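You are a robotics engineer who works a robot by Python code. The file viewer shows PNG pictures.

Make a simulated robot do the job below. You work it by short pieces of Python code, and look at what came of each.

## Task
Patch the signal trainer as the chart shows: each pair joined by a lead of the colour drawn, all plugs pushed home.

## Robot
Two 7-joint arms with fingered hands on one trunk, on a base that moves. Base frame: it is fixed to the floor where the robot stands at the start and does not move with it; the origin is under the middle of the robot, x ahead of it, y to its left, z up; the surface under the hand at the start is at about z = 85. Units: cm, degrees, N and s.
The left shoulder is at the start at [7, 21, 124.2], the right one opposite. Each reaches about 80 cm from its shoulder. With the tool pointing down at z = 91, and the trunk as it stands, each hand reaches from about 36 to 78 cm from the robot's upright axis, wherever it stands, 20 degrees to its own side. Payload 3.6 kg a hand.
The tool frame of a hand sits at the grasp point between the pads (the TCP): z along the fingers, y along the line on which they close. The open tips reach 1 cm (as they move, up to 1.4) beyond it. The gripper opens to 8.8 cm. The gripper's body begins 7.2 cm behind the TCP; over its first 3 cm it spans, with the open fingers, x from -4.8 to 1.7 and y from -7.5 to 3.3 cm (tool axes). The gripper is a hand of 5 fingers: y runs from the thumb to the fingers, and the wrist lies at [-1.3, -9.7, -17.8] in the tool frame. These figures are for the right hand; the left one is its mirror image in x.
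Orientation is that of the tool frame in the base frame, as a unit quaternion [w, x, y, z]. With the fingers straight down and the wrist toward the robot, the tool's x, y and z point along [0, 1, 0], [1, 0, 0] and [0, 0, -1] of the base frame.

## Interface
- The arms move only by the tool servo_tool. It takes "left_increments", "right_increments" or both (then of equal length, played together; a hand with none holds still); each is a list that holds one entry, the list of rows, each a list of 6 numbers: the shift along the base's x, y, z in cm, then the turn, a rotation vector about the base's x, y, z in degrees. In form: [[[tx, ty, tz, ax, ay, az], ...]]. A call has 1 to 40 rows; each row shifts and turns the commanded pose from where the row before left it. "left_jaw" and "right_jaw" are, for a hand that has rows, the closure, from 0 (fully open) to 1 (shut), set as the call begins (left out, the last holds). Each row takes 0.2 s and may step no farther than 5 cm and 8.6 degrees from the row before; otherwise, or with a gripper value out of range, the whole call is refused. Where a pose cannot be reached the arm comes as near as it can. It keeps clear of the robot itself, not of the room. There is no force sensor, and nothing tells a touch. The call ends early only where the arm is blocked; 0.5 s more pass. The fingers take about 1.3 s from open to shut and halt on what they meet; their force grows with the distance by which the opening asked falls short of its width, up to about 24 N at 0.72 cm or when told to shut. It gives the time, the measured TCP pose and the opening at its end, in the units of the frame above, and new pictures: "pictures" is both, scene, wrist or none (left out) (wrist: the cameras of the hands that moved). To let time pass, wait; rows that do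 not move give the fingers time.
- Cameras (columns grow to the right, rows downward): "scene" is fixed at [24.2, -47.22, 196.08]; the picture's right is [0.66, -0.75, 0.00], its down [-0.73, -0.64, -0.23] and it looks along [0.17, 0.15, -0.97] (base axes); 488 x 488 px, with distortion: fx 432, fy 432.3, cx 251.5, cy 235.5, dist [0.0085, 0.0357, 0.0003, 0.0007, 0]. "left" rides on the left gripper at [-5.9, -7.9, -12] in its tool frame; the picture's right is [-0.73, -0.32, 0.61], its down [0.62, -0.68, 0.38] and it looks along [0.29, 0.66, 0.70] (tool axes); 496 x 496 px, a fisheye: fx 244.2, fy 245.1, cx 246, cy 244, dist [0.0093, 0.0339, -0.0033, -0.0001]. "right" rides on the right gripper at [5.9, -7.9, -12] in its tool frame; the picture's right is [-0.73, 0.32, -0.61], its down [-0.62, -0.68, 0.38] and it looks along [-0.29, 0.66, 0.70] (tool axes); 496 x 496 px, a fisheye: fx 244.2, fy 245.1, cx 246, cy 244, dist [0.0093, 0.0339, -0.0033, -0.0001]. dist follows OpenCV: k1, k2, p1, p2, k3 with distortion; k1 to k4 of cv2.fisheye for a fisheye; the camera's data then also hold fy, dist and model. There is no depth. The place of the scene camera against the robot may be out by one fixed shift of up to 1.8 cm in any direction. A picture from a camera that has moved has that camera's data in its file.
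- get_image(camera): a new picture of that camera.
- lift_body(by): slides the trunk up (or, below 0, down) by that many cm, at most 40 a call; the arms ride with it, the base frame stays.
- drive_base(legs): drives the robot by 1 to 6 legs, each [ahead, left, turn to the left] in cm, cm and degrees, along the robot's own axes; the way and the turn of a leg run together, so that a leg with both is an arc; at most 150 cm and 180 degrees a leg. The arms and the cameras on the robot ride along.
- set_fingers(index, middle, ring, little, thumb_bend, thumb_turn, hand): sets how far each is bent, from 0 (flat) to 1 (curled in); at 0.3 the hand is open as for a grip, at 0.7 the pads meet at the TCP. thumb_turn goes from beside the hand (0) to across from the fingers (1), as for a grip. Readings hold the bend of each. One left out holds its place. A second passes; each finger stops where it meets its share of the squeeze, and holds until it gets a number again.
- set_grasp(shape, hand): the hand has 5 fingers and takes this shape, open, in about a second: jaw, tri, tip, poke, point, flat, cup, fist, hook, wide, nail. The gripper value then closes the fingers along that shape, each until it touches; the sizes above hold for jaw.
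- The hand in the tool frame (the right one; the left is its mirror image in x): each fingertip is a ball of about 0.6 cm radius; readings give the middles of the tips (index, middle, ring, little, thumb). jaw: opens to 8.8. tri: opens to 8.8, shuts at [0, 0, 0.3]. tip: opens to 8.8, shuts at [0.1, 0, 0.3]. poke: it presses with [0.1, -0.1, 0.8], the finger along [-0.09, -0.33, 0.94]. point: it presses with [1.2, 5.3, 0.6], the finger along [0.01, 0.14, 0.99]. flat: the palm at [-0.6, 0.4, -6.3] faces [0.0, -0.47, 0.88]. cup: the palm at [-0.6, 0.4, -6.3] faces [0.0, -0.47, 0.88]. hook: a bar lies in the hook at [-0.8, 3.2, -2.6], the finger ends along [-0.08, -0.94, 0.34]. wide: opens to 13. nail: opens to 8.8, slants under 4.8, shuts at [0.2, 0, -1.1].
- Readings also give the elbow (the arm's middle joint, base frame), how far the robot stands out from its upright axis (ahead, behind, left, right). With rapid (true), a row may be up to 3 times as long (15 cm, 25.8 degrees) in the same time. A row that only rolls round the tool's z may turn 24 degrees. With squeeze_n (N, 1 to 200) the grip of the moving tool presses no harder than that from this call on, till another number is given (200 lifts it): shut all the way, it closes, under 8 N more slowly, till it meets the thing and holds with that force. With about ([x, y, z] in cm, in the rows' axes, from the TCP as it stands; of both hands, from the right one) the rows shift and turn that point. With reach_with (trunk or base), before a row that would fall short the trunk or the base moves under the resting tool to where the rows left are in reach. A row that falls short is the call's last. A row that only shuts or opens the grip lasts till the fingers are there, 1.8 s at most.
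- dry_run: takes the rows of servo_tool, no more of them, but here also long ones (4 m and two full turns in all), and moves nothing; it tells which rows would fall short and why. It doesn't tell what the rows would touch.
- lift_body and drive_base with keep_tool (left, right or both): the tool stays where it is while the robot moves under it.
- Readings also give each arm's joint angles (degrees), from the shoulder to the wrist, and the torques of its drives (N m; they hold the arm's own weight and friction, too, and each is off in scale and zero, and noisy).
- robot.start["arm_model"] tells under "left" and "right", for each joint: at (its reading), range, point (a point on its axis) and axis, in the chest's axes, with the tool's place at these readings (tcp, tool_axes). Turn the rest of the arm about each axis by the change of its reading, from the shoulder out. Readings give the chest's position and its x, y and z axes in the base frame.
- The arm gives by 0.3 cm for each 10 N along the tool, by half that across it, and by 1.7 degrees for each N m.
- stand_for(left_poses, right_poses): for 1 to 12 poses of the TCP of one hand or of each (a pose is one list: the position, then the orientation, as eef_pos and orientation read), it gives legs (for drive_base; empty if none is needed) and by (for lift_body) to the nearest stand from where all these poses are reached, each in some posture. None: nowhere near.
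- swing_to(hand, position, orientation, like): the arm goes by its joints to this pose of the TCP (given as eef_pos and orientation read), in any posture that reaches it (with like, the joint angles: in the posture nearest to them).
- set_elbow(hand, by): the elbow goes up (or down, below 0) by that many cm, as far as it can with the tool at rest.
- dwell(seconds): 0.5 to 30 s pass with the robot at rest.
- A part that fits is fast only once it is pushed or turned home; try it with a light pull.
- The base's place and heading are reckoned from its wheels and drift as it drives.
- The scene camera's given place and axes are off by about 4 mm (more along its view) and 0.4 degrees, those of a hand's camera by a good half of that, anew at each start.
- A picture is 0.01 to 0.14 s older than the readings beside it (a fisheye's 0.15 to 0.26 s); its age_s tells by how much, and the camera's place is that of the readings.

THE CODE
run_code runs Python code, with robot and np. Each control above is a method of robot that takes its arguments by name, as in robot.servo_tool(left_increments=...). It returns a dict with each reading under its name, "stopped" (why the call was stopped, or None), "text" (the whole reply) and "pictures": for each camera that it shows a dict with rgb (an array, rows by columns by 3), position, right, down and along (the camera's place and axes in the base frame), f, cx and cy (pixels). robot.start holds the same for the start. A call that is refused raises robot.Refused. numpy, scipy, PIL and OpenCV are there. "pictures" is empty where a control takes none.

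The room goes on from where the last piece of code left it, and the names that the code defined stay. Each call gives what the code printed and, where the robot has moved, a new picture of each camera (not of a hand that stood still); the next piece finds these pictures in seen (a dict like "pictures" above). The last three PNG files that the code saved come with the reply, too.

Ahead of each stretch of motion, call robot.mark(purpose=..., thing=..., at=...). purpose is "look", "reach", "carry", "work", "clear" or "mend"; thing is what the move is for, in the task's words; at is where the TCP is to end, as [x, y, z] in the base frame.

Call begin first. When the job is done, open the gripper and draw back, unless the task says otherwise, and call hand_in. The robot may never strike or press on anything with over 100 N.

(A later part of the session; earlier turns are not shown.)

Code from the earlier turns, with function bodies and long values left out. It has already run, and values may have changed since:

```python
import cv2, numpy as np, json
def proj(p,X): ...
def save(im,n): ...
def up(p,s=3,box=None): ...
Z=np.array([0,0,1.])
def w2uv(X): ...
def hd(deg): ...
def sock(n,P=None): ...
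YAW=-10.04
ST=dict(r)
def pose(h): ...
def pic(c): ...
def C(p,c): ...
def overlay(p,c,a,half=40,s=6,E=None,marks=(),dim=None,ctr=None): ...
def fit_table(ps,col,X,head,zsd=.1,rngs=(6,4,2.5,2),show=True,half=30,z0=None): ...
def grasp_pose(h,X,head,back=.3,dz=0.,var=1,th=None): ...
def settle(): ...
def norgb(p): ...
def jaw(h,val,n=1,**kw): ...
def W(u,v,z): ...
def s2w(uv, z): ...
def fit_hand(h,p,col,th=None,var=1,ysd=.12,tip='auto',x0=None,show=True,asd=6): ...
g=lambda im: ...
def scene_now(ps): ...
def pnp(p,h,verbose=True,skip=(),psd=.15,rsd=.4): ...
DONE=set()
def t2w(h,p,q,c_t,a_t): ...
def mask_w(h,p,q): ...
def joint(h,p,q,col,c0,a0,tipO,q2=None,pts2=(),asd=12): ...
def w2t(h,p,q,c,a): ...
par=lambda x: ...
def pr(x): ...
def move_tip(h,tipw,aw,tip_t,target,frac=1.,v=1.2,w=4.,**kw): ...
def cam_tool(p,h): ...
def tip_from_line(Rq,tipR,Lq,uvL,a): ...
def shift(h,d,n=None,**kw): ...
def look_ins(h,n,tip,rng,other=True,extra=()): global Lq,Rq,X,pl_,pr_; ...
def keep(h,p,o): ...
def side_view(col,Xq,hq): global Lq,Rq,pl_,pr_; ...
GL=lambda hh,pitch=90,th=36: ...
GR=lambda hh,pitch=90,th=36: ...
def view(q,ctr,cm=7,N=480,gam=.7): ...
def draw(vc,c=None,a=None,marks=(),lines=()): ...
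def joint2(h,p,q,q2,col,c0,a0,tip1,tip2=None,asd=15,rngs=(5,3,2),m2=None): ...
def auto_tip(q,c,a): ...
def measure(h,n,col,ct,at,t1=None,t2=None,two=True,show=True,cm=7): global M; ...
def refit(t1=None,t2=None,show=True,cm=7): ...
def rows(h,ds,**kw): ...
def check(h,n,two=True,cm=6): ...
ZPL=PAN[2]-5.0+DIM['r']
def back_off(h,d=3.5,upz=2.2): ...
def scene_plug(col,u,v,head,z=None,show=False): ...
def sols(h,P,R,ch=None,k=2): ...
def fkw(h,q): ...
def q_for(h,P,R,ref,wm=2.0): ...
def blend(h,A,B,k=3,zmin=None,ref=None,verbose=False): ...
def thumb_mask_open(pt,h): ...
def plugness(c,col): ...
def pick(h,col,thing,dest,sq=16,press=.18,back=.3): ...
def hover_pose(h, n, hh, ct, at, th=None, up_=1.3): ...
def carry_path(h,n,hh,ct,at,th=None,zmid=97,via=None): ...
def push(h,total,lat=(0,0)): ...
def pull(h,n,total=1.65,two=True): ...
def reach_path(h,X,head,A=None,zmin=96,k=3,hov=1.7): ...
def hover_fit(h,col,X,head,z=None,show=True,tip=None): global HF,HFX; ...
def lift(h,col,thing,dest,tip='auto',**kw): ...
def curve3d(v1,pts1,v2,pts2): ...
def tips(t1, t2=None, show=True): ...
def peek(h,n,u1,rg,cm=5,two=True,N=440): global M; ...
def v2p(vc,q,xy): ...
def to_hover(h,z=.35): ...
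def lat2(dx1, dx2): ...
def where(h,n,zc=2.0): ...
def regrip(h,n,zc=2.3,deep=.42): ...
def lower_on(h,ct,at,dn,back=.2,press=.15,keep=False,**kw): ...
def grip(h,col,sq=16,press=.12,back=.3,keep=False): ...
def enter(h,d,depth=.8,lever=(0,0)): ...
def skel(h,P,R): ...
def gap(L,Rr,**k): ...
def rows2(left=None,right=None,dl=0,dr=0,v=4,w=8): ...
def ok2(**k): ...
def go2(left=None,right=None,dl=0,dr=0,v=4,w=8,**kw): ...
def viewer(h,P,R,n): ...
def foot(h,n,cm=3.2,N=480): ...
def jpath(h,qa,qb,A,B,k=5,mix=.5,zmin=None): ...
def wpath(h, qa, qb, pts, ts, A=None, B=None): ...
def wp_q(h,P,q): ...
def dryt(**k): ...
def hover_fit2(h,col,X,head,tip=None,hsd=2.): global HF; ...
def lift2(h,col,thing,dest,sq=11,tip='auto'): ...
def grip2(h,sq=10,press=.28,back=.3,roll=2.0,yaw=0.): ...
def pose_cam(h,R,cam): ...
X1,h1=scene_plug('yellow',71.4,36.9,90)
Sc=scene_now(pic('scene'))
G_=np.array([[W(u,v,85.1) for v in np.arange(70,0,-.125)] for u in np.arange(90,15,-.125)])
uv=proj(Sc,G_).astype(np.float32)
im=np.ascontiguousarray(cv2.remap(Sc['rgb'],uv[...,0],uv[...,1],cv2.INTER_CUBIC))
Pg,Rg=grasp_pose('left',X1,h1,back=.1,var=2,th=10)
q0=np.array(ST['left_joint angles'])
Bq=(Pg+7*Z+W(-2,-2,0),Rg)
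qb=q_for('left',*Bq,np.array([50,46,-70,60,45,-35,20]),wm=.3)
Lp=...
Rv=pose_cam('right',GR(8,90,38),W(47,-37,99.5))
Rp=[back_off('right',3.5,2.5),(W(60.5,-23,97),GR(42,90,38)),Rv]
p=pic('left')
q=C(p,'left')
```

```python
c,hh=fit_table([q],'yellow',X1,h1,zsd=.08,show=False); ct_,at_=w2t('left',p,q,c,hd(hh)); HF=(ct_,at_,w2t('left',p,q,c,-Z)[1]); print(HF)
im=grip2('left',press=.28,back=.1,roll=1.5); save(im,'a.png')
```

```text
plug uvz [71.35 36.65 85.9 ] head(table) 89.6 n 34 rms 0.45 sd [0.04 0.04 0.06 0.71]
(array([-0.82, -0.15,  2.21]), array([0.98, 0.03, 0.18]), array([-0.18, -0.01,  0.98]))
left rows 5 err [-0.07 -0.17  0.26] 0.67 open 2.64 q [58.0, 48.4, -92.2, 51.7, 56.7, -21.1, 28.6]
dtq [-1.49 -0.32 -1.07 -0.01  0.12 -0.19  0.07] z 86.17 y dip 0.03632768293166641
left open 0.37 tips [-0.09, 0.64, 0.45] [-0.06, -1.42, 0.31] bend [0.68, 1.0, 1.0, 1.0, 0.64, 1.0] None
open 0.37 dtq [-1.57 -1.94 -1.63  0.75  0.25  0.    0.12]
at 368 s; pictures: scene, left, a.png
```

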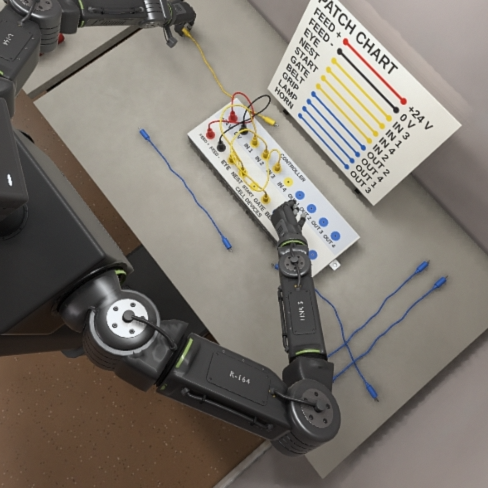

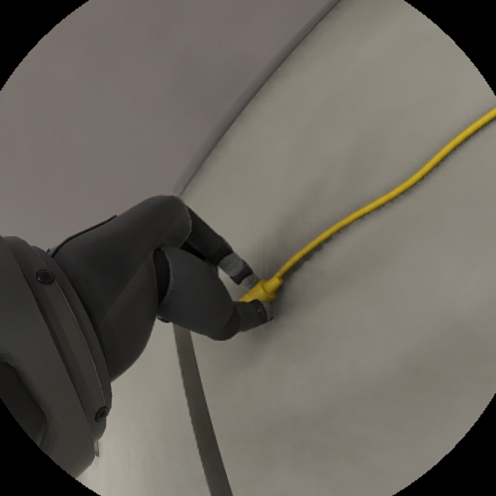

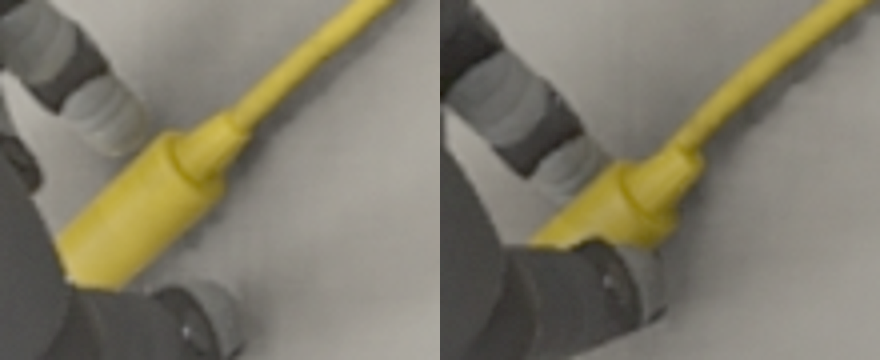

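```python
robot.mark(purpose='carry',thing='yellow lead out from behind the trainer',at=[float(x) for x in W(31,40,86)])
rows('left',[[0,0,.25],[0,0,.3],[0,0,.7]],squeeze_n=11); settle(); print(ST['left_opening'],ST['left_fingertips'],ST['left_bend'])
p=pic('left'); save(g(up(p,6,(200,230,320,340))),'a.png')
P,R=pose('left')
Lp=[grasp_pose('left',W(u,v,z),hh+YAW,back=.1,var=2,th=10) for u,v,z,hh in ((62,39,87.3,103),(48,40.5,87.3,122),(34,40.5,87,137),(31.5,40.3,ZPL+.25,139))]
print(dryt(left=Lp,v=2.6,w=6))
```

```text
0.25 [[-0.12, 0.79, 0.41], [0.81, -0.16, -4.83], [2.09, -0.36, -5.54], [3.14, -0.54, -5.96], [-0.24, -1.4, 0.38]] [0.66, 1.0, 1.0, 1.0, 0.67, 1.0]
OK 18
at 369 s; pictures: scene, left, a.png
```

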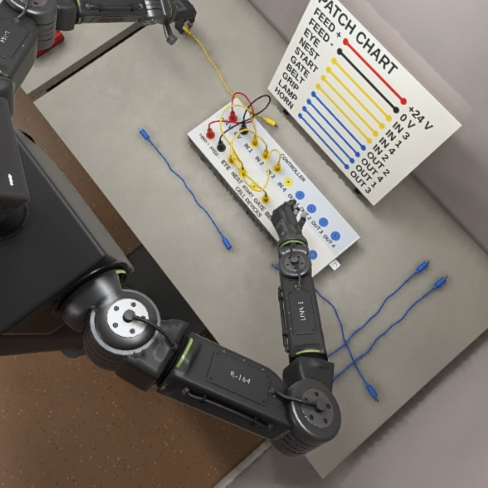

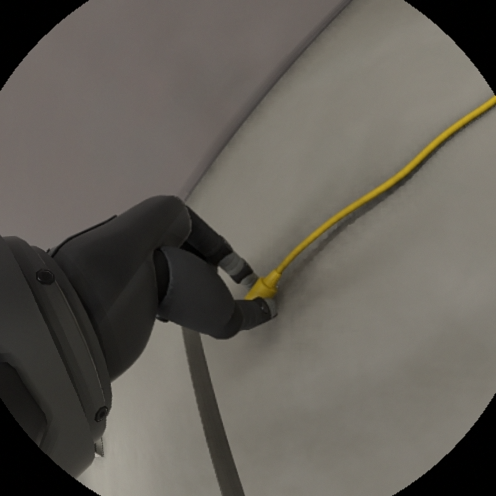

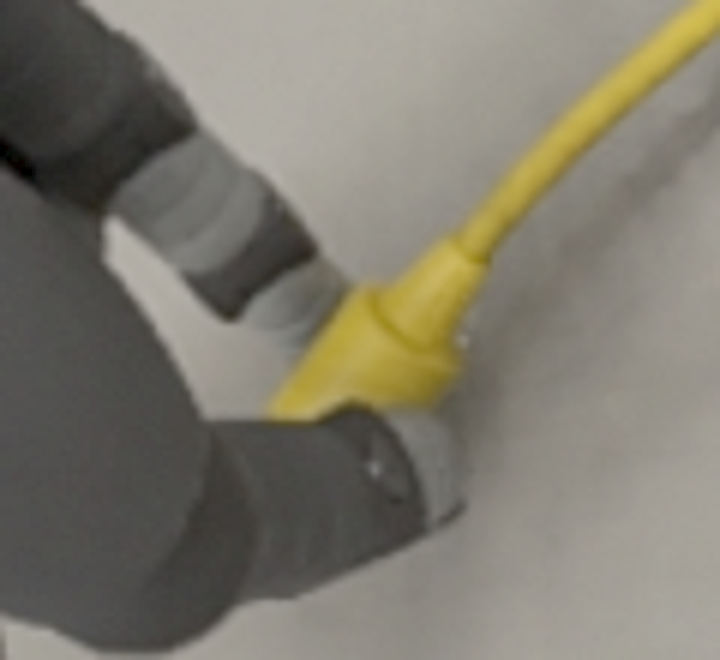

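```python
Lp=[grasp_pose('left',W(u,v,z),hh+YAW,back=.1,var=2,th=10) for u,v,z,hh in ((62,39,87.3,103),(48,40.5,87.3,122),(34,40.5,87,137),(31.5,40.3,ZPL+.45,139))]
go2(left=Lp,v=2.6,w=6)
Sc=scene_now(pic('scene')); save(up(Sc,4,(40,10,300,210)),'a.png')
```

```text
left rows 18 err [-0.24  0.06 -0.03] 0.38 open 0.33 q [21.5, 92.4, -94.2, 120.3, -3.3, -61.1, 132.4]
at 373 s; pictures: scene, left, a.png
```

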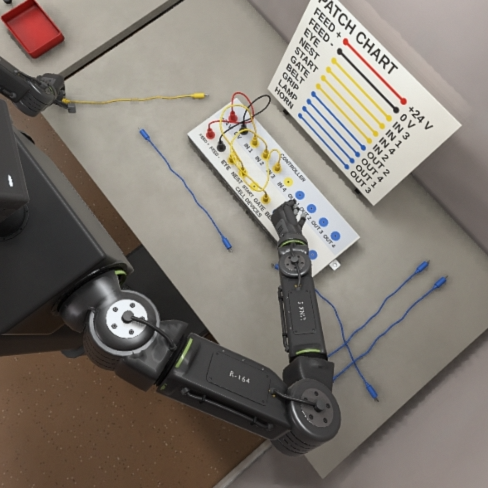

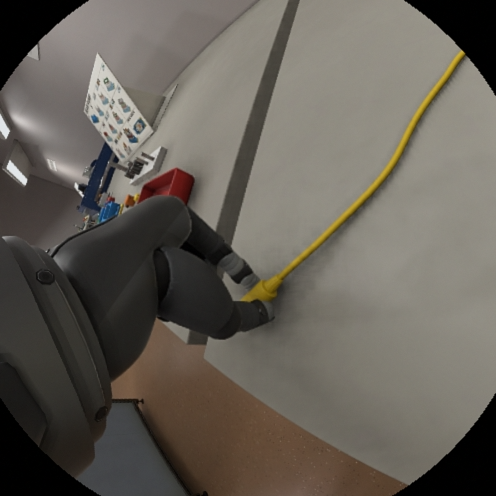

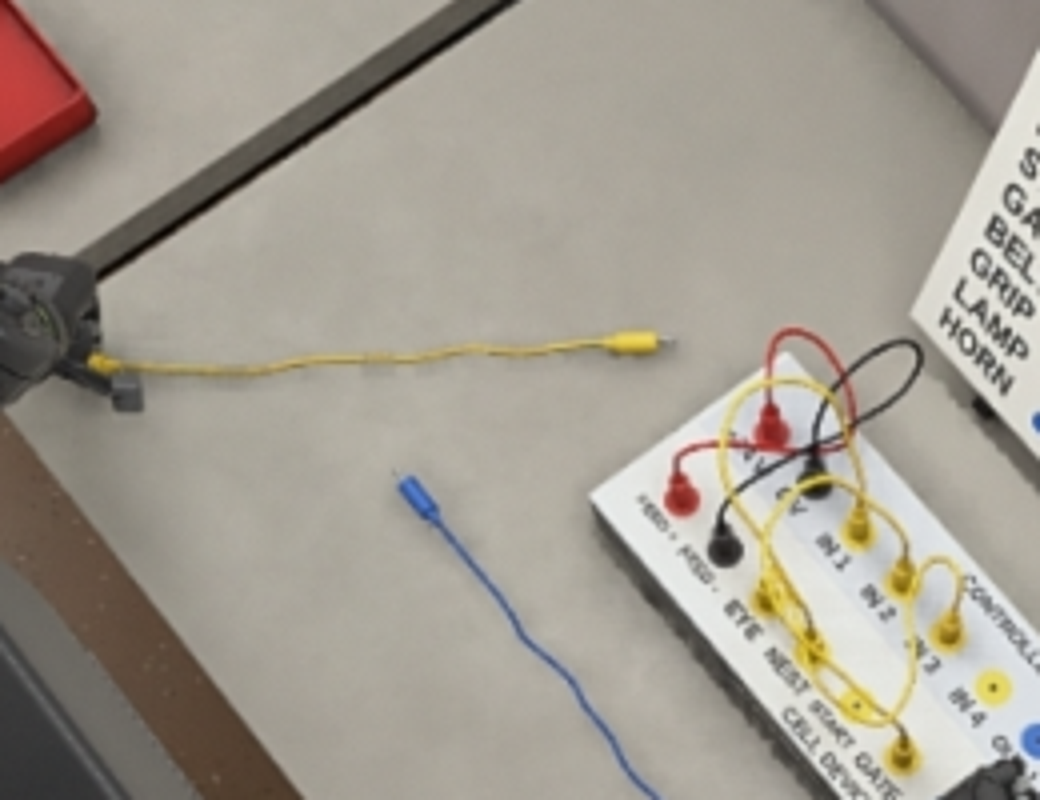

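```python
a=w2uv(s2w((40+632/4-.5,10+343/4-.5),ZPL)); b=w2uv(s2w((40+676/4-.5,10+343/4-.5),ZPL)); hh=np.degrees(np.arctan2(b[1]-a[1],b[0]-a[0])); print(a,b,hh)
X,head=scene_plug('yellow',a[0],a[1],hh)
Pg,Rg=grasp_pose('left',X,head); print(sols('left',Pg,Rg))
P,R=pose('left'); q0=np.array(ST['left_joint angles']); Bq=(Pg+6.5*Z+W(-1.5,1.2,0),Rg); qb=q_for('left',*Bq,np.array([10,45,-45,105,-10,-50,110]),wm=.3); print(q0,np.round(qb))
Lp=[(P+3.5*Z,R),wp_q('left',W(40,34,94),q0+(qb-q0)*.35),wp_q('left',W(51,25,95),q0+(qb-q0)*.72),Bq,(Pg+1.9*Z,Rg)]
for P,R in Lp: print(w2uv(P),w2uv(R[:,2]),w2uv(R[:,1]),w2uv(skel('left',P,R)[5]))
print(dryt(left=Lp,v=4,w=7.5))
```

```text
[61.37 18.24 85.76] [63.8  16.3  85.76] -38.68703727046913
plug uvz [61.62 18.08 85.76] head(table) -37.2 n 34 rms 0.14 sd [0.03 0.03 0.02 2.06]
[[-7, 21, -9, 99, -9, -44, 90, 37], [10, 47, -46, 99, 168, 50, -48, -4]]
[ 21.5  92.4 -94.2 120.3  -3.3 -61.1 132.4] [  3.  53. -35. 113.  -4. -56. 124.]
[31.37 40.22 89.94] [-0.13  0.12 -0.98] [0.66 0.75 0.  ] [ 32.07  29.04 100.69]
[40. 34. 94.] [ 0.08  0.01 -1.  ] [0.76 0.65 0.07] [ 36.88  24.21 105.64]
[51. 25. 95.] [ 0.31 -0.2  -0.93] [0.77 0.63 0.12] [ 44.5   18.01 107.25]
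[59.75 19.57 92.47] [ 0.49 -0.37 -0.79] [0.6 0.8 0. ] [ 52.79  14.93 105.56]
[61.25 18.37 87.87] [ 0.49 -0.37 -0.79] [0.6 0.8 0. ] [ 54.29  13.73 100.96]
OK 14
at 373 s; pictures: scene
```

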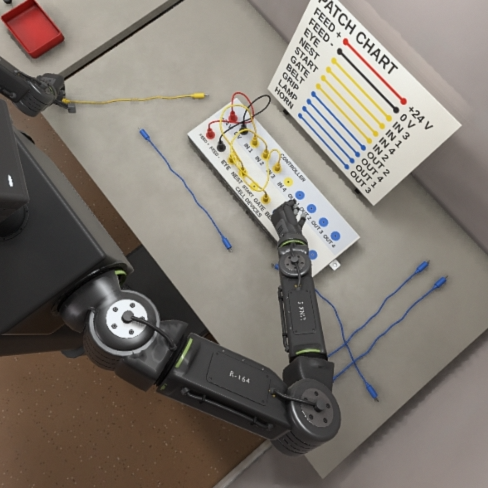

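```python
robot.mark(purpose='clear',thing='yellow lead on the table',at=[float(x) for x in Lp[0][0]])
rows('left',[[0,0,-.3],[0,0,0]]); jaw('left',.71)
robot.mark(purpose='reach',thing='yellow lead for START',at=[float(x) for x in Pg])
go2(left=Lp,v=4,w=7.5)
hover_fit('left','yellow',X,head)
```

```text
left open 2.44 tips [0.02, 1.86, 0.38] [0.04, -1.81, 0.17] bend [0.57, 0.93, 0.95, 0.96, 0.58, 1.0] None
left rows 14 err [ 0.12 -0.17  0.26] 0.48 open 2.43 q [35.9, 57.7, -80.9, 103.5, -8.9, -55.9, 152.6]
plug [61.9  18.03 85.74] head -38.7 tool [0.93 0.13 2.25] n 22 rms 0.24 tip [296.04 293.29]
at 379 s; pictures: scene, left, a.png
```

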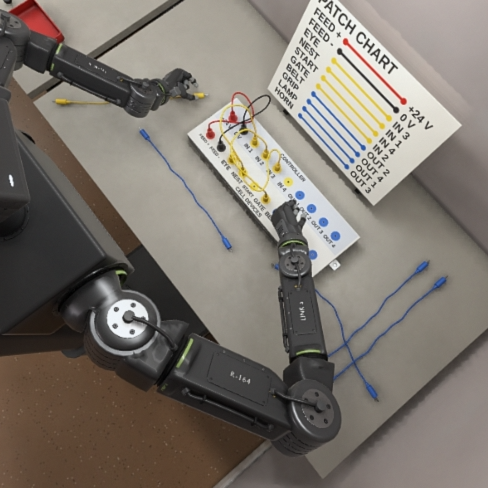

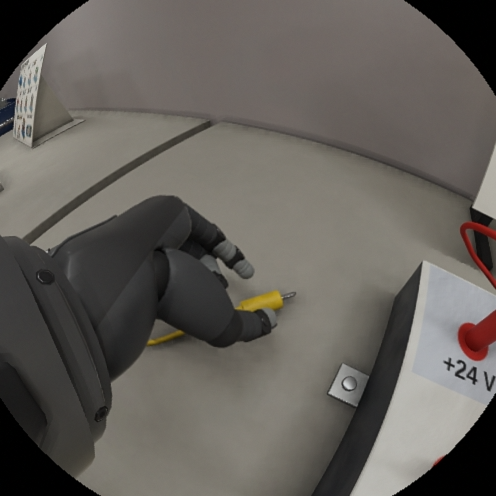

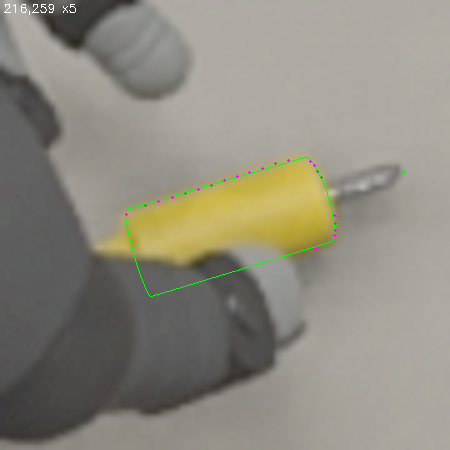

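```python
im=grip2('left',press=.28,back=.3,roll=1.5); save(im,'a.png')
```

```text
left rows 5 err [-0.08  0.27  0.25] 0.35 open 2.77 q [33.8, 54.8, -80.6, 98.1, -13.0, -54.0, 154.6]
dtq [-3.94 -1.62 -4.32 -1.65  0.93  0.26 -0.24] z 85.96 y dip 0.021509550347664653
left open 0.34 tips [-0.11, 1.39, 0.47] [-0.27, -1.02, 0.28] bend [0.6, 0.93, 0.95, 0.96, 0.68, 1.0] None
open 0.34 dtq [-6.65 -4.01 -5.46 -0.14  1.44  1.15 -0.17]
at 382 s; pictures: scene, left, a.png
```

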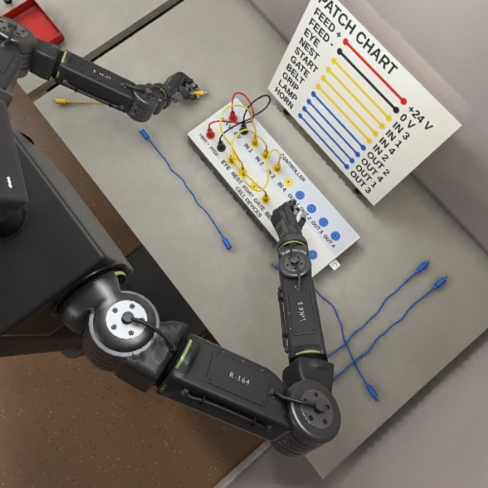

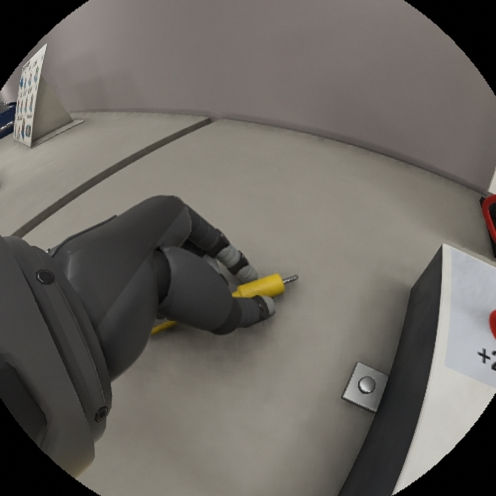

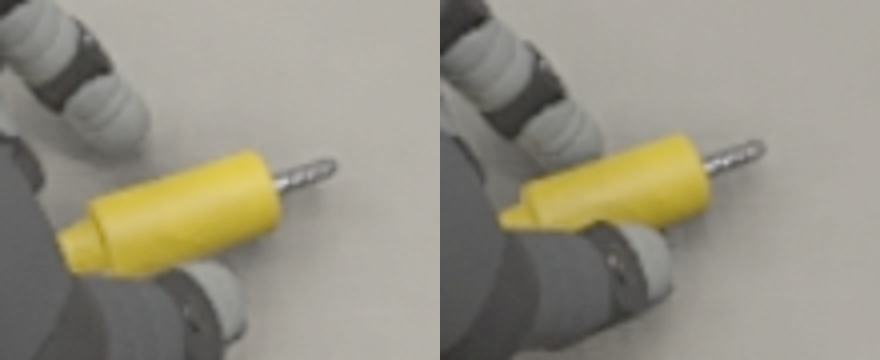

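```python
rows('left',[[0,0,.06],[0,0,0],[0,0,0]],squeeze_n=16,left_jaw=1.0); settle(); print(ST['left_opening'],ST['left_fingertips'],ST['left_bend'],ST['left_eef_pos'],ST['left_joint torques'])
p=pic('left'); ct,at,xt,im=fit_hand('left',p,'yellow',show=False); save(g(im),'a.png')
```

```text
0.42 [[-0.16, 1.13, 0.34], [0.74, -0.29, -4.66], [2.13, -0.58, -5.36], [2.98, -0.71, -5.64], [-0.07, -0.81, 0.17]] [0.63, 0.99, 1.0, 1.0, 0.68, 1.0] [64.05, 7.42, 85.96] [2.04, 3.31, 0.43, 0.45, 1.04, 0.42, -0.27]
in hand c [-0.35 -0.02  0.14] a [-0.77 -0.05  0.64] dang [-1.84 -2.99] n 24 rms 0.22 | ahead 0.18, outward -0.33, y -0.01 sd [0.04 0.07 0.12 0.93 0.69] tip [298.29 278.28]
at 383 s; pictures: scene, left, a.png
```

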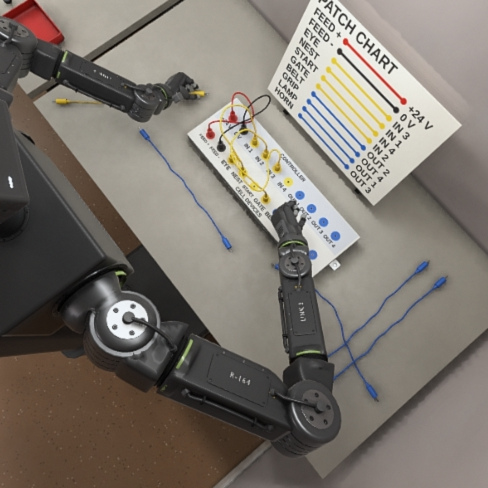

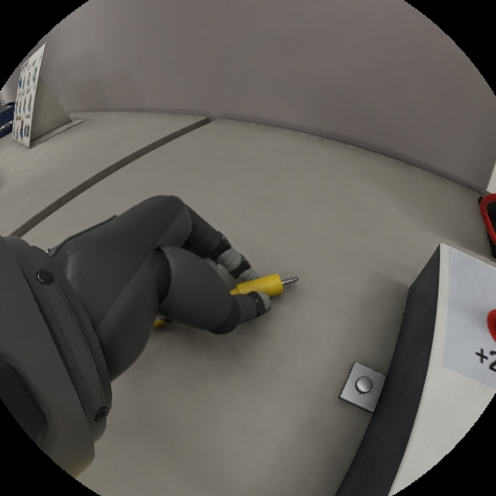

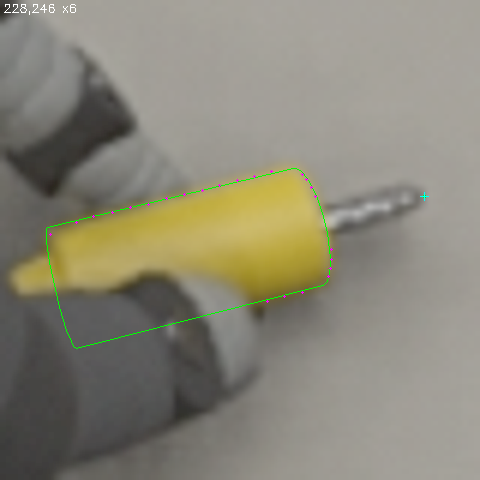

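```python
ct,at=lift2('left','yellow','yellow lead to START','START',sq=12)
pr_=pic('right'); qr,_=pnp(pr_,'right',psd=.4,verbose=False); Sc=scene_now(pic('scene'))
v2=view(qr,W(57,-12,97),20,700); v3=view(Sc,W(57,-12,97),20,700)
save(np.hstack([v2['rgb'],v3['rgb']]),'b.png')
```

```text
open 0.47 [-0.16, 1.13, 0.34] [-0.14, -0.96, 0.33]
in hand c [-0.34 -0.02  0.34] a [-0.78  0.01  0.63] dang [-1.08  0.58] n 24 rms 0.21 | ahead 0.31, outward -0.16, y -0.02 sd [0.04 0.08 0.12 0.92 0.67] tip [298.46 276.8 ]
at 385 s; pictures: scene, left, a.png, b.png
```

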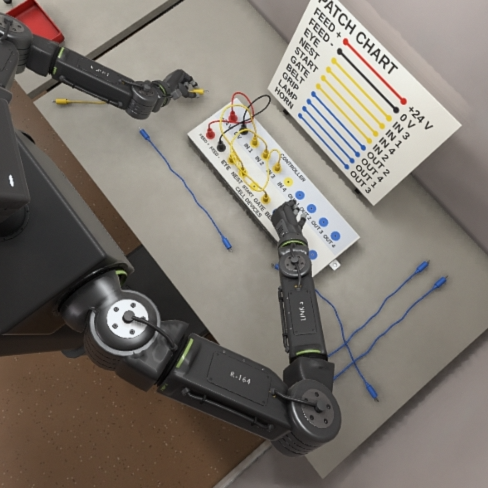

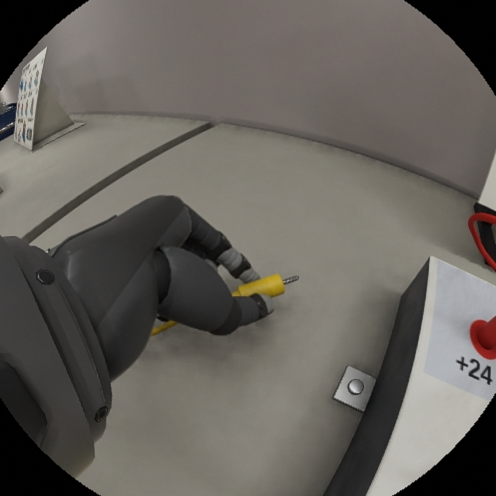

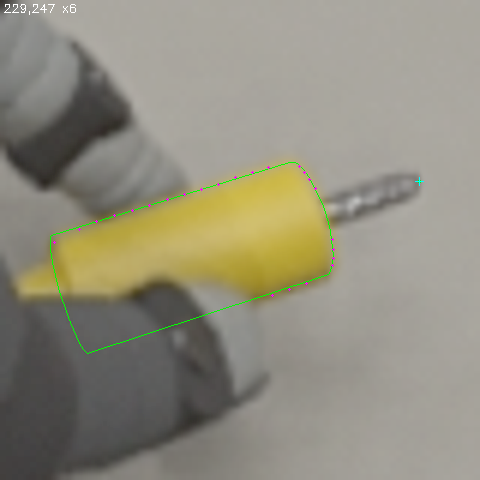

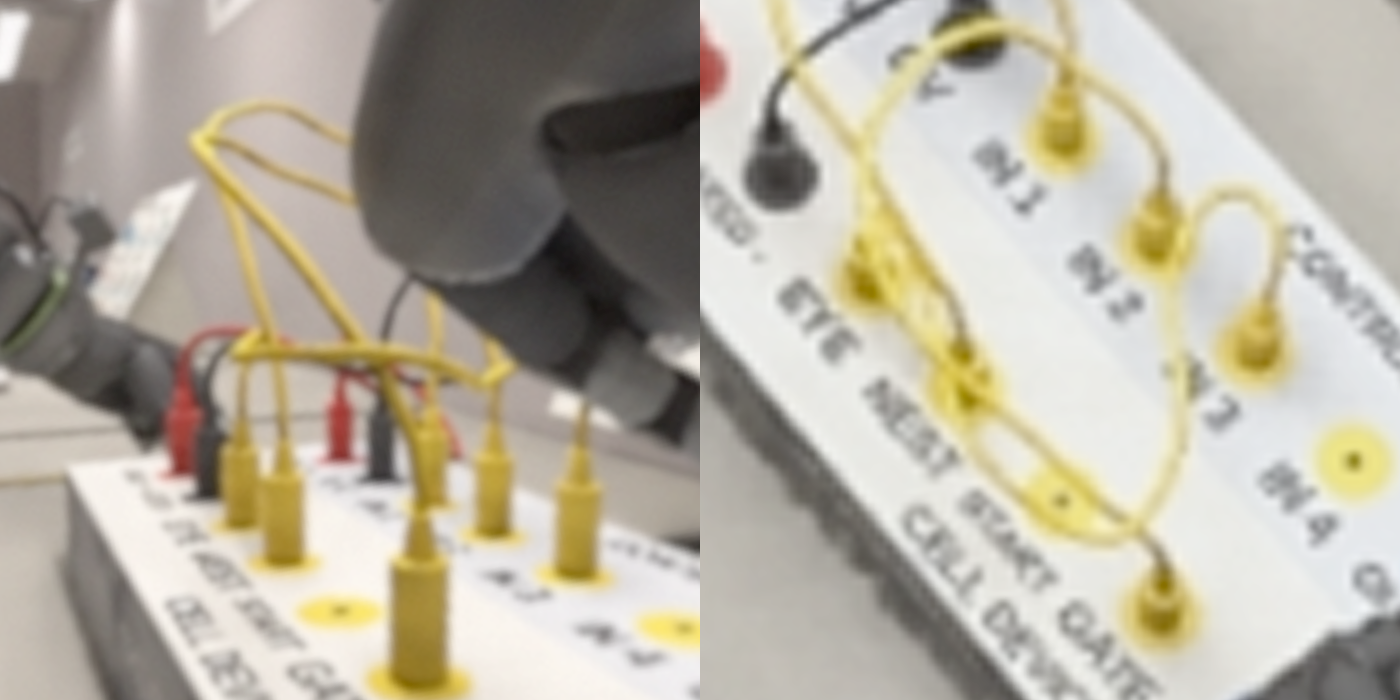

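```python
def sh(l,dx): return [(x-dx,y) for x,y in l]
s4=sh([(880,240),(905,300),(940,375),(965,435),(1005,495),(1050,530),(1100,542),(1140,520),(1168,470),(1185,400),(1175,310),(1190,225)],700)
r4=[(243,400),(250,345),(262,335),(242,352),(290,352),(340,352),(400,358),(450,368),(485,382),(508,368),(480,330)]
cv=curve3d(v3,s4,v2,r4); print(np.round([w2uv(x) for x in cv],1))
s2=sh([(1163,560),(1130,520),(1060,460),(990,405),(920,335),(875,250),(865,170)],700)
r2=[(425,500),(415,440),(385,385),(345,325),(300,260),(250,205),(215,165),(200,140),(230,112)]
cv=curve3d(v3,s2,v2,r2); print(np.round([w2uv(x) for x in cv],1))
```

```text
[[ 55.8  -5.6  95.2]
 [ 55.1  -7.6  95.2]
 [ 54.4 -10.2  95.6]
 [ 53.2 -14.7  97.2]
 [ 53.2 -14.8  97.4]
 [ 53.2 -14.7  97.3]
 [ 53.5 -16.3  97.4]
 [ 54.3 -17.5  97.5]
 [ 55.6 -17.7  97.3]
 [ 57.3 -16.9  97. ]
 [ 59.1 -15.5  96.5]
 [ 60.8 -13.   96. ]
 [ 60.4 -13.5  97.5]]
[[ 55.9 -18.5  95.3]
 [ 55.6 -17.4  96.7]
 [ 54.7 -15.4  99. ]
 [ 53.8 -13.4 100.8]
 [ 53.2 -11.1 102.4]
 [ 53.1 -11.3 102.9]
 [ 53.7  -8.6 103. ]
 [ 53.6  -8.7 103.1]
 [ 55.1  -6.2 102.1]
 [ 54.6  -6.9 104. ]]
at 385 s; pictures: none, as the robot has not moved
```

```python
Lp=[(W(59,18.5,91),GL(138,5,38)),(W(50,14,93),GL(118,14,38)),(W(44,1,93.5),GL(92,24,38)),(W(43,-13,94),GL(68,38,38)),(W(44.5,-18,95),GL(45,58,38)),(W(48.5,-15.3,95),GL(14,86,38))]
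for P,R in Lp: print(sols('left',P,R))
ok2(left=Lp,v=3.2,w=6.5)
B=hover_pose('left','START',8,ct,at,38,1.0); print(w2uv(B[0]),sols('left',*B)); ok2(left=Lp+[B],v=3.2,w=6.5)
```

```text
[[-10, 22, -4, 113, 0, -56, 76, 25], [78, 58, -131, 113, 178, 58, -12, -14]]
[[-22, 4, 8, 130, 10, -66, 32, 14], [-20, -5, 12, 130, -170, 67, -158, -6]]
[[-29, -9, -10, 137, -3, -71, 7, 7], [-27, 0, -14, 137, 177, 71, -163, -13]]
[[93, -2, -136, 125, 26, -72, 131, 9], [93, -2, -136, 125, -154, 72, -49, 9]]
[[93, -13, -132, 115, 33, -74, 101, 7], [93, -13, -132, 115, -147, 74, -79, 7]]
[[-5, 7, -52, 118, -22, -55, -38, 26], [2, 12, -58, 118, 158, 59, 152, 6]]
rows 27 gap [39, 39, 39, 39, 39, 38, 37, 36, 35, 33, 31, 28, 26, 23, 20, 17, 15, 14, 12, 12, 12, 11, 11, 11, 11, 11, 12, 12]
every row is in reach
[ 55.81 -13.9   94.36] [[9, 14, -51, 110, -8, -47, -39, 34], [49, 25, -97, 110, 167, 56, -166, -3]]
rows 30 gap [39, 39, 39, 39, 39, 38, 38, 36, 35, 33, 31, 29, 26, 24, 20, 18, 16, 14, 13, 12, 12, 12, 12, 12, 12, 12, 12, 12, 10, 10, 10]
every row is in reach
at 385 s; pictures: scene
```

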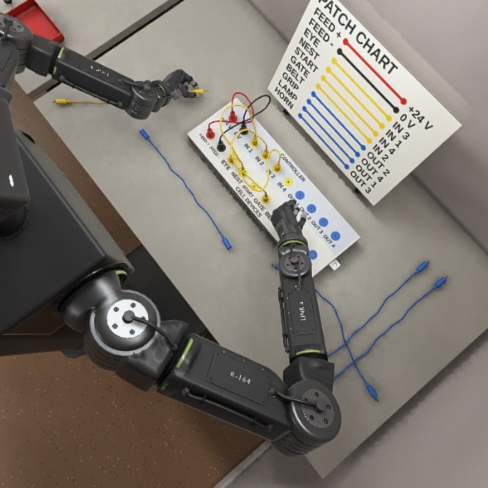

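```python
go2(left=Lp,v=3.2,w=6.5)
p=pic('left'); ct,at,xt,im=fit_hand('left',p,'yellow',show=False); save(g(im),'a.png')
```

```text
left rows 27 err [ 0.11 -0.11  0.09] 0.13 open 0.45 q [83.3, -0.5, -136.5, 118.9, -0.4, -80.4, 63.9]
in hand c [-0.38 -0.02  0.32] a [-0.86  0.01  0.51] dang [7.18 0.58] n 13 rms 0.2 | ahead 0.35, outward -0.16, y -0.02 sd [0.04 0.08 0.14 1.2  0.77] tip [299.39 272.89]
at 391 s; pictures: scene, left, a.png
```

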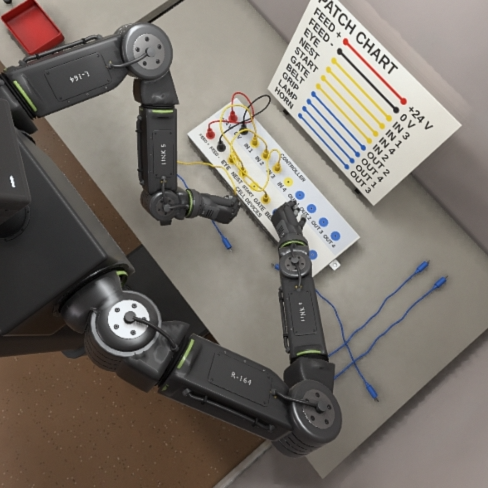

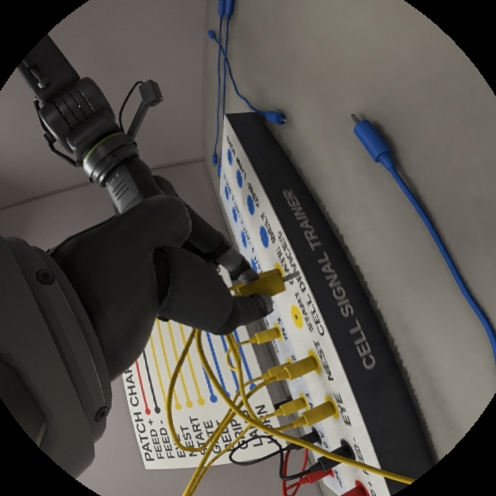

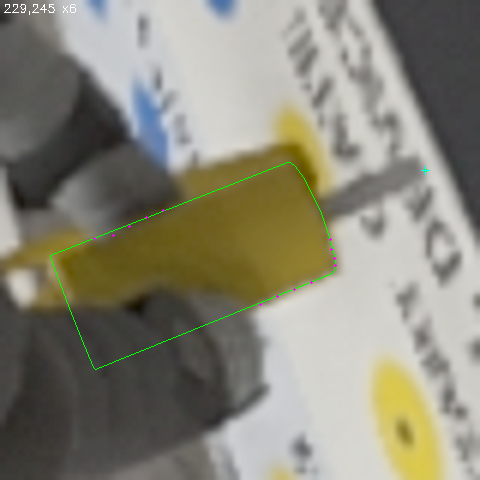

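```python
B=hover_pose('left','START',7,ct,at,36,1.0)
Lp=[(W(52.5,-14.3,94.4),GL(9,90,37)),B]
print(dryt(left=Lp,v=1.5,w=5)); go2(left=Lp,v=1.5,w=5)
ct,at=measure('left','START','yellow',ct,at)
```

```text
OK 7
left rows 7 err [-0.06 -0.1  -0.19] 0.17 open 0.48 q [76.4, 14.5, -128.8, 110.0, -14.4, -62.3, 47.8]
START tip-socket [0.31 0.06 0.94] axis [ 0.04 -0.01 -1.  ] tilt 3 | tool [-0.28 -0.03  0.36] [-0.79  0.02  0.62] n 37 rms 0.54 socks 5 9 open 0.48 tq [11.91, -1.43, 5.91, 1.18, -0.69, -0.12, 0.05] t 393.4
at 394 s; pictures: scene, left, a.png
```

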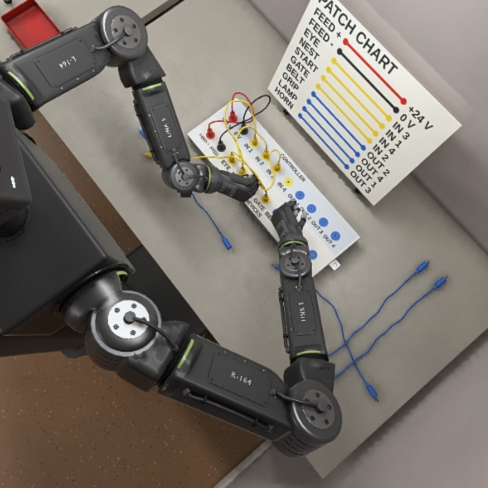

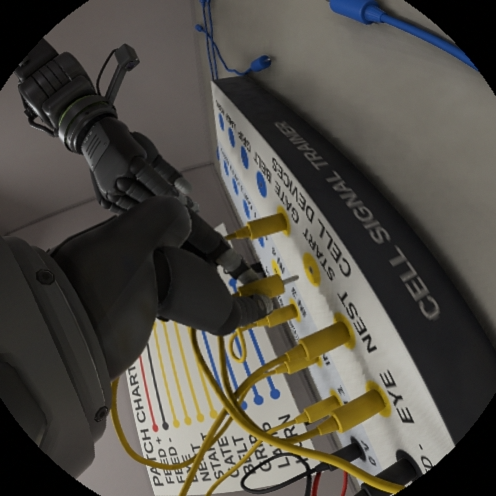

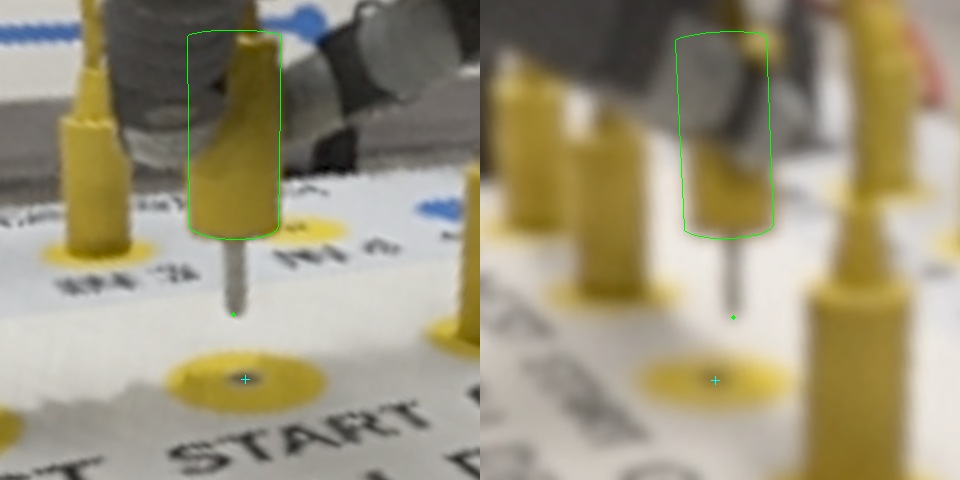

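```python
tips((235,317),(733,317))
robot.mark(purpose='work',thing='yellow plug into START',at=[float(x) for x in sock('START')+[0,0,1.5]])
to_hover('left',.3); peek('left','START',M['t1'],M['rg'])
```

```text
tip-socket [0.31 0.03 0.89] range 16.68 [298.49 276.28]
START tip-socket [0.06 0.08 0.32] socks 4 9 open 0.49 tq [11.62, -0.57, 6.28, 2.03, -0.71, -0.03, 0.02] t 394.4
at 398 s; pictures: scene, left, a.png
```

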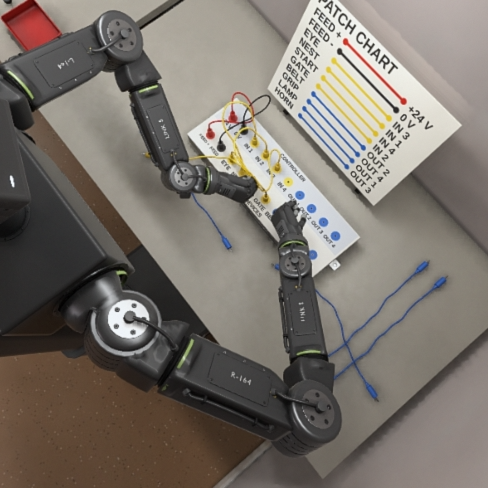

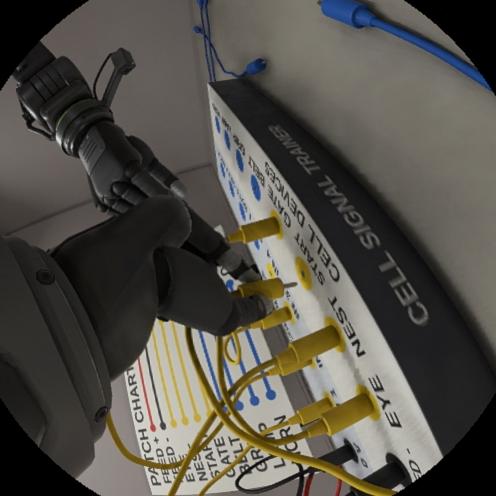

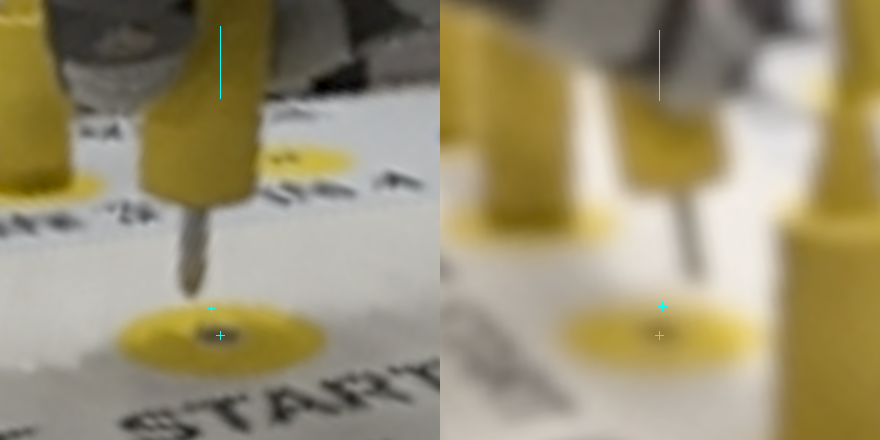

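```python
peek('left','START',M['t1'],M['rg'],cm=7,N=480)
```

```text
START tip-socket [0.08 0.06 0.33] socks 4 9 open 0.49 tq [11.62, -0.57, 6.28, 2.03, -0.71, -0.03, 0.02] t 394.4
at 399 s; pictures: a.png
```

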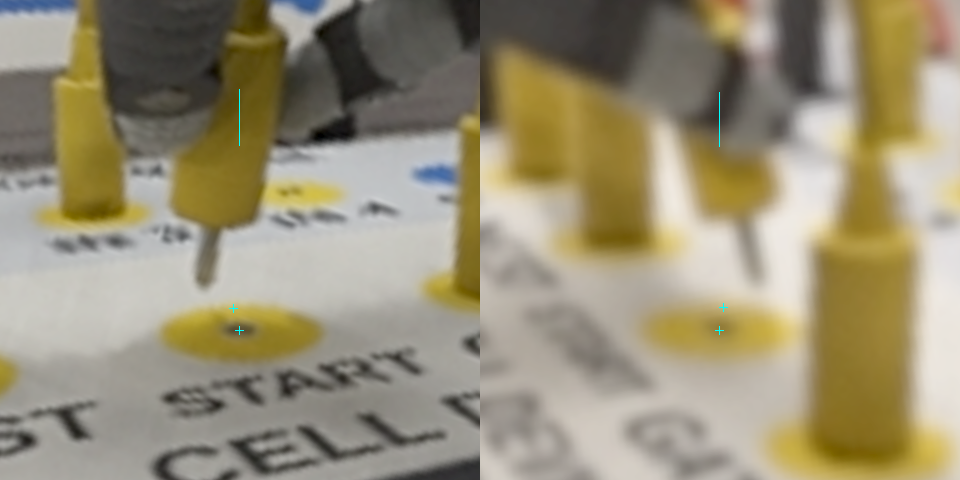

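```python
M['a']=W(.28,.08,-.955)
Xt=tips((204,290),(760,287))
d=M['S']-Xt; d=d+W(-.12,-.04,0)
t0=np.array(ST['left_joint torques'])
rows('left',[np.r_[d[:2]*.7,d[2]*.3],np.r_[d[:2]*.3,d[2]*.4],[0,0,d[2]*.3-.2]],squeeze_n=17)
peek('left','START',M['t1'],M['rg'],cm=7,N=480); print(np.array(ST['left_joint torques'])-t0)
```

```text
tip-socket [0.78 0.26 0.42] range 17.19 [296.85 283.72]
START tip-socket [-0.2  -0.03 -0.15] socks 3 9 open 0.44 tq [11.11, -0.72, 4.79, 1.04, -0.15, 0.2, 0.01] t 400.6
[-0.51 -0.15 -1.49 -0.99  0.56  0.23 -0.01]
at 401 s; pictures: scene, left, a.png
```

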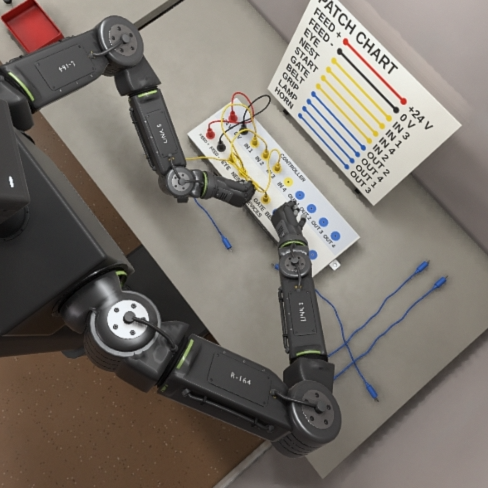

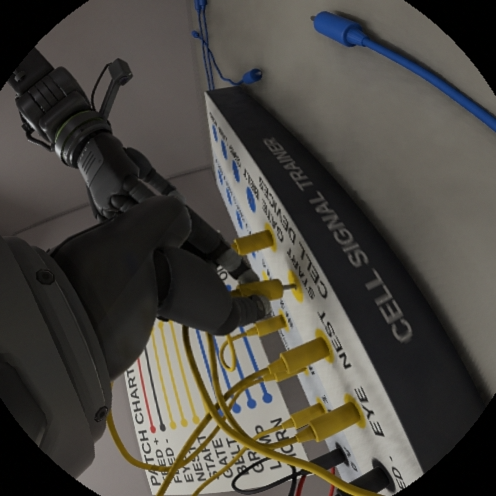

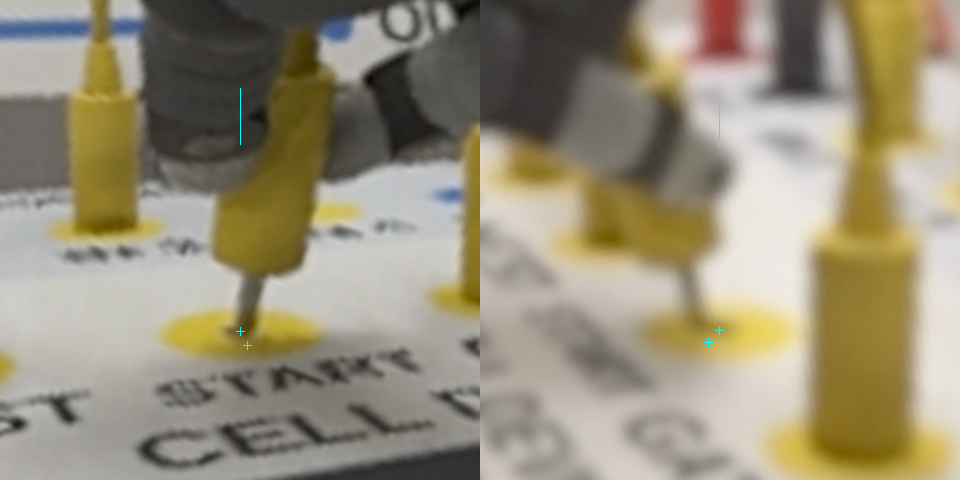

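```python
c_=lat2(5,-16)
rows('left',[[0,0,.25],np.r_[c_*1.1,0],[0,0,0],[0,0,-.3],[0,0,-.25]])
peek('left','START',M['t1'],M['rg'],cm=7,N=480); print(np.array(ST['left_joint torques'])-t0)
```

```text
corr uv [ 0.25 -0.02]
START tip-socket [ 0.07 -0.18 -0.33] socks 3 9 open 0.4 tq [10.4, -0.17, 4.09, 0.69, 0.23, 0.16, 0.1] t 402.2
[-1.22  0.4  -2.19 -1.34  0.94  0.19  0.08]
at 402 s; pictures: scene, a.png
```

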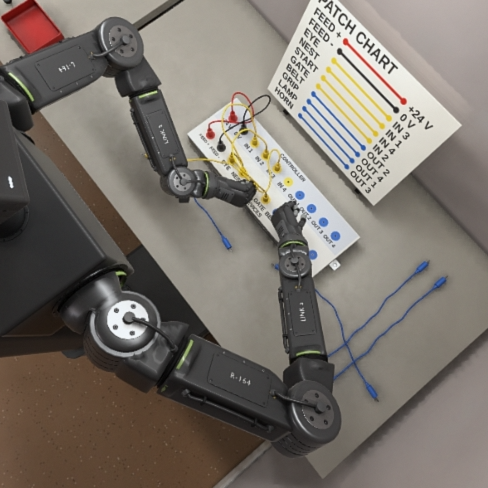

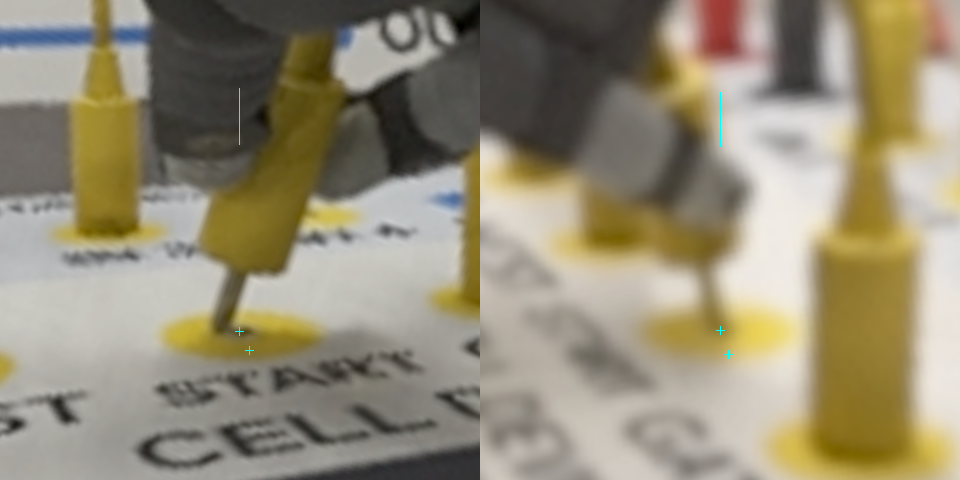

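```python
c_=lat2(-18,0)
rows('left',[[0,0,.25],np.r_[c_*1.15,0],[0,0,0],[0,0,-.2]])
peek('left','START',M['t1'],M['rg'],cm=7,N=480); print(np.array(ST['left_joint torques'])-t0)
```

```text
corr uv [-0.1  -0.25]
START tip-socket [ 0.08 -0.47 -0.43] socks 3 9 open 0.37 tq [10.87, -0.23, 4.73, 1.0, -0.27, 0.1, 0.1] t 403.3
[-0.75  0.34 -1.55 -1.03  0.44  0.13  0.08]
at 403 s; pictures: scene, a.png
```

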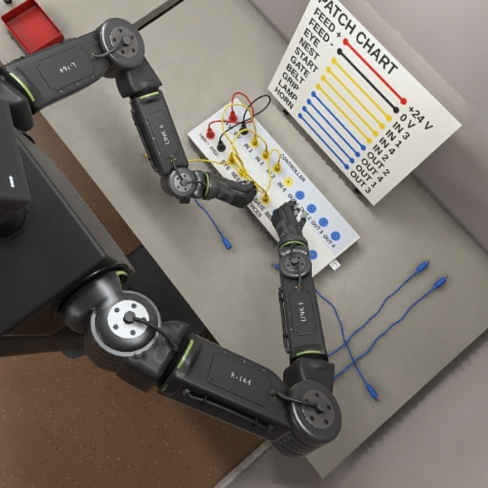

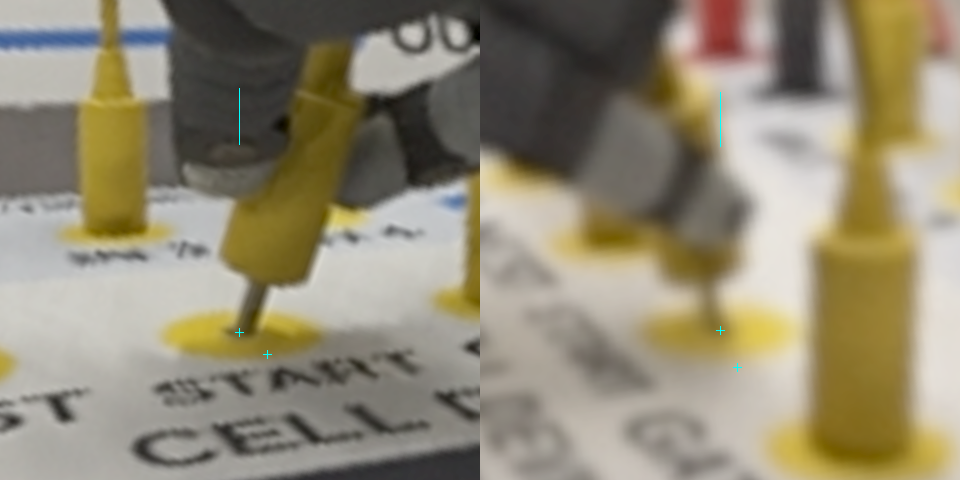

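```python
rows('left',[W(.2,.17,-.03),W(.22,.19,-.05),W(.2,.17,-.1),W(.1,.1,-.17)])
im=check('left','START'); print(np.array(ST['left_joint torques'])-t0); save(im,'a.png')
```

```text
START open 0.37 tq [12.06, 0.63, 4.53, -0.03, -0.02, -0.58, -0.07] z 92.56 t 404.9
[ 0.44  1.2  -1.75 -2.06  0.69 -0.55 -0.09]
at 405 s; pictures: scene, left, a.png
```

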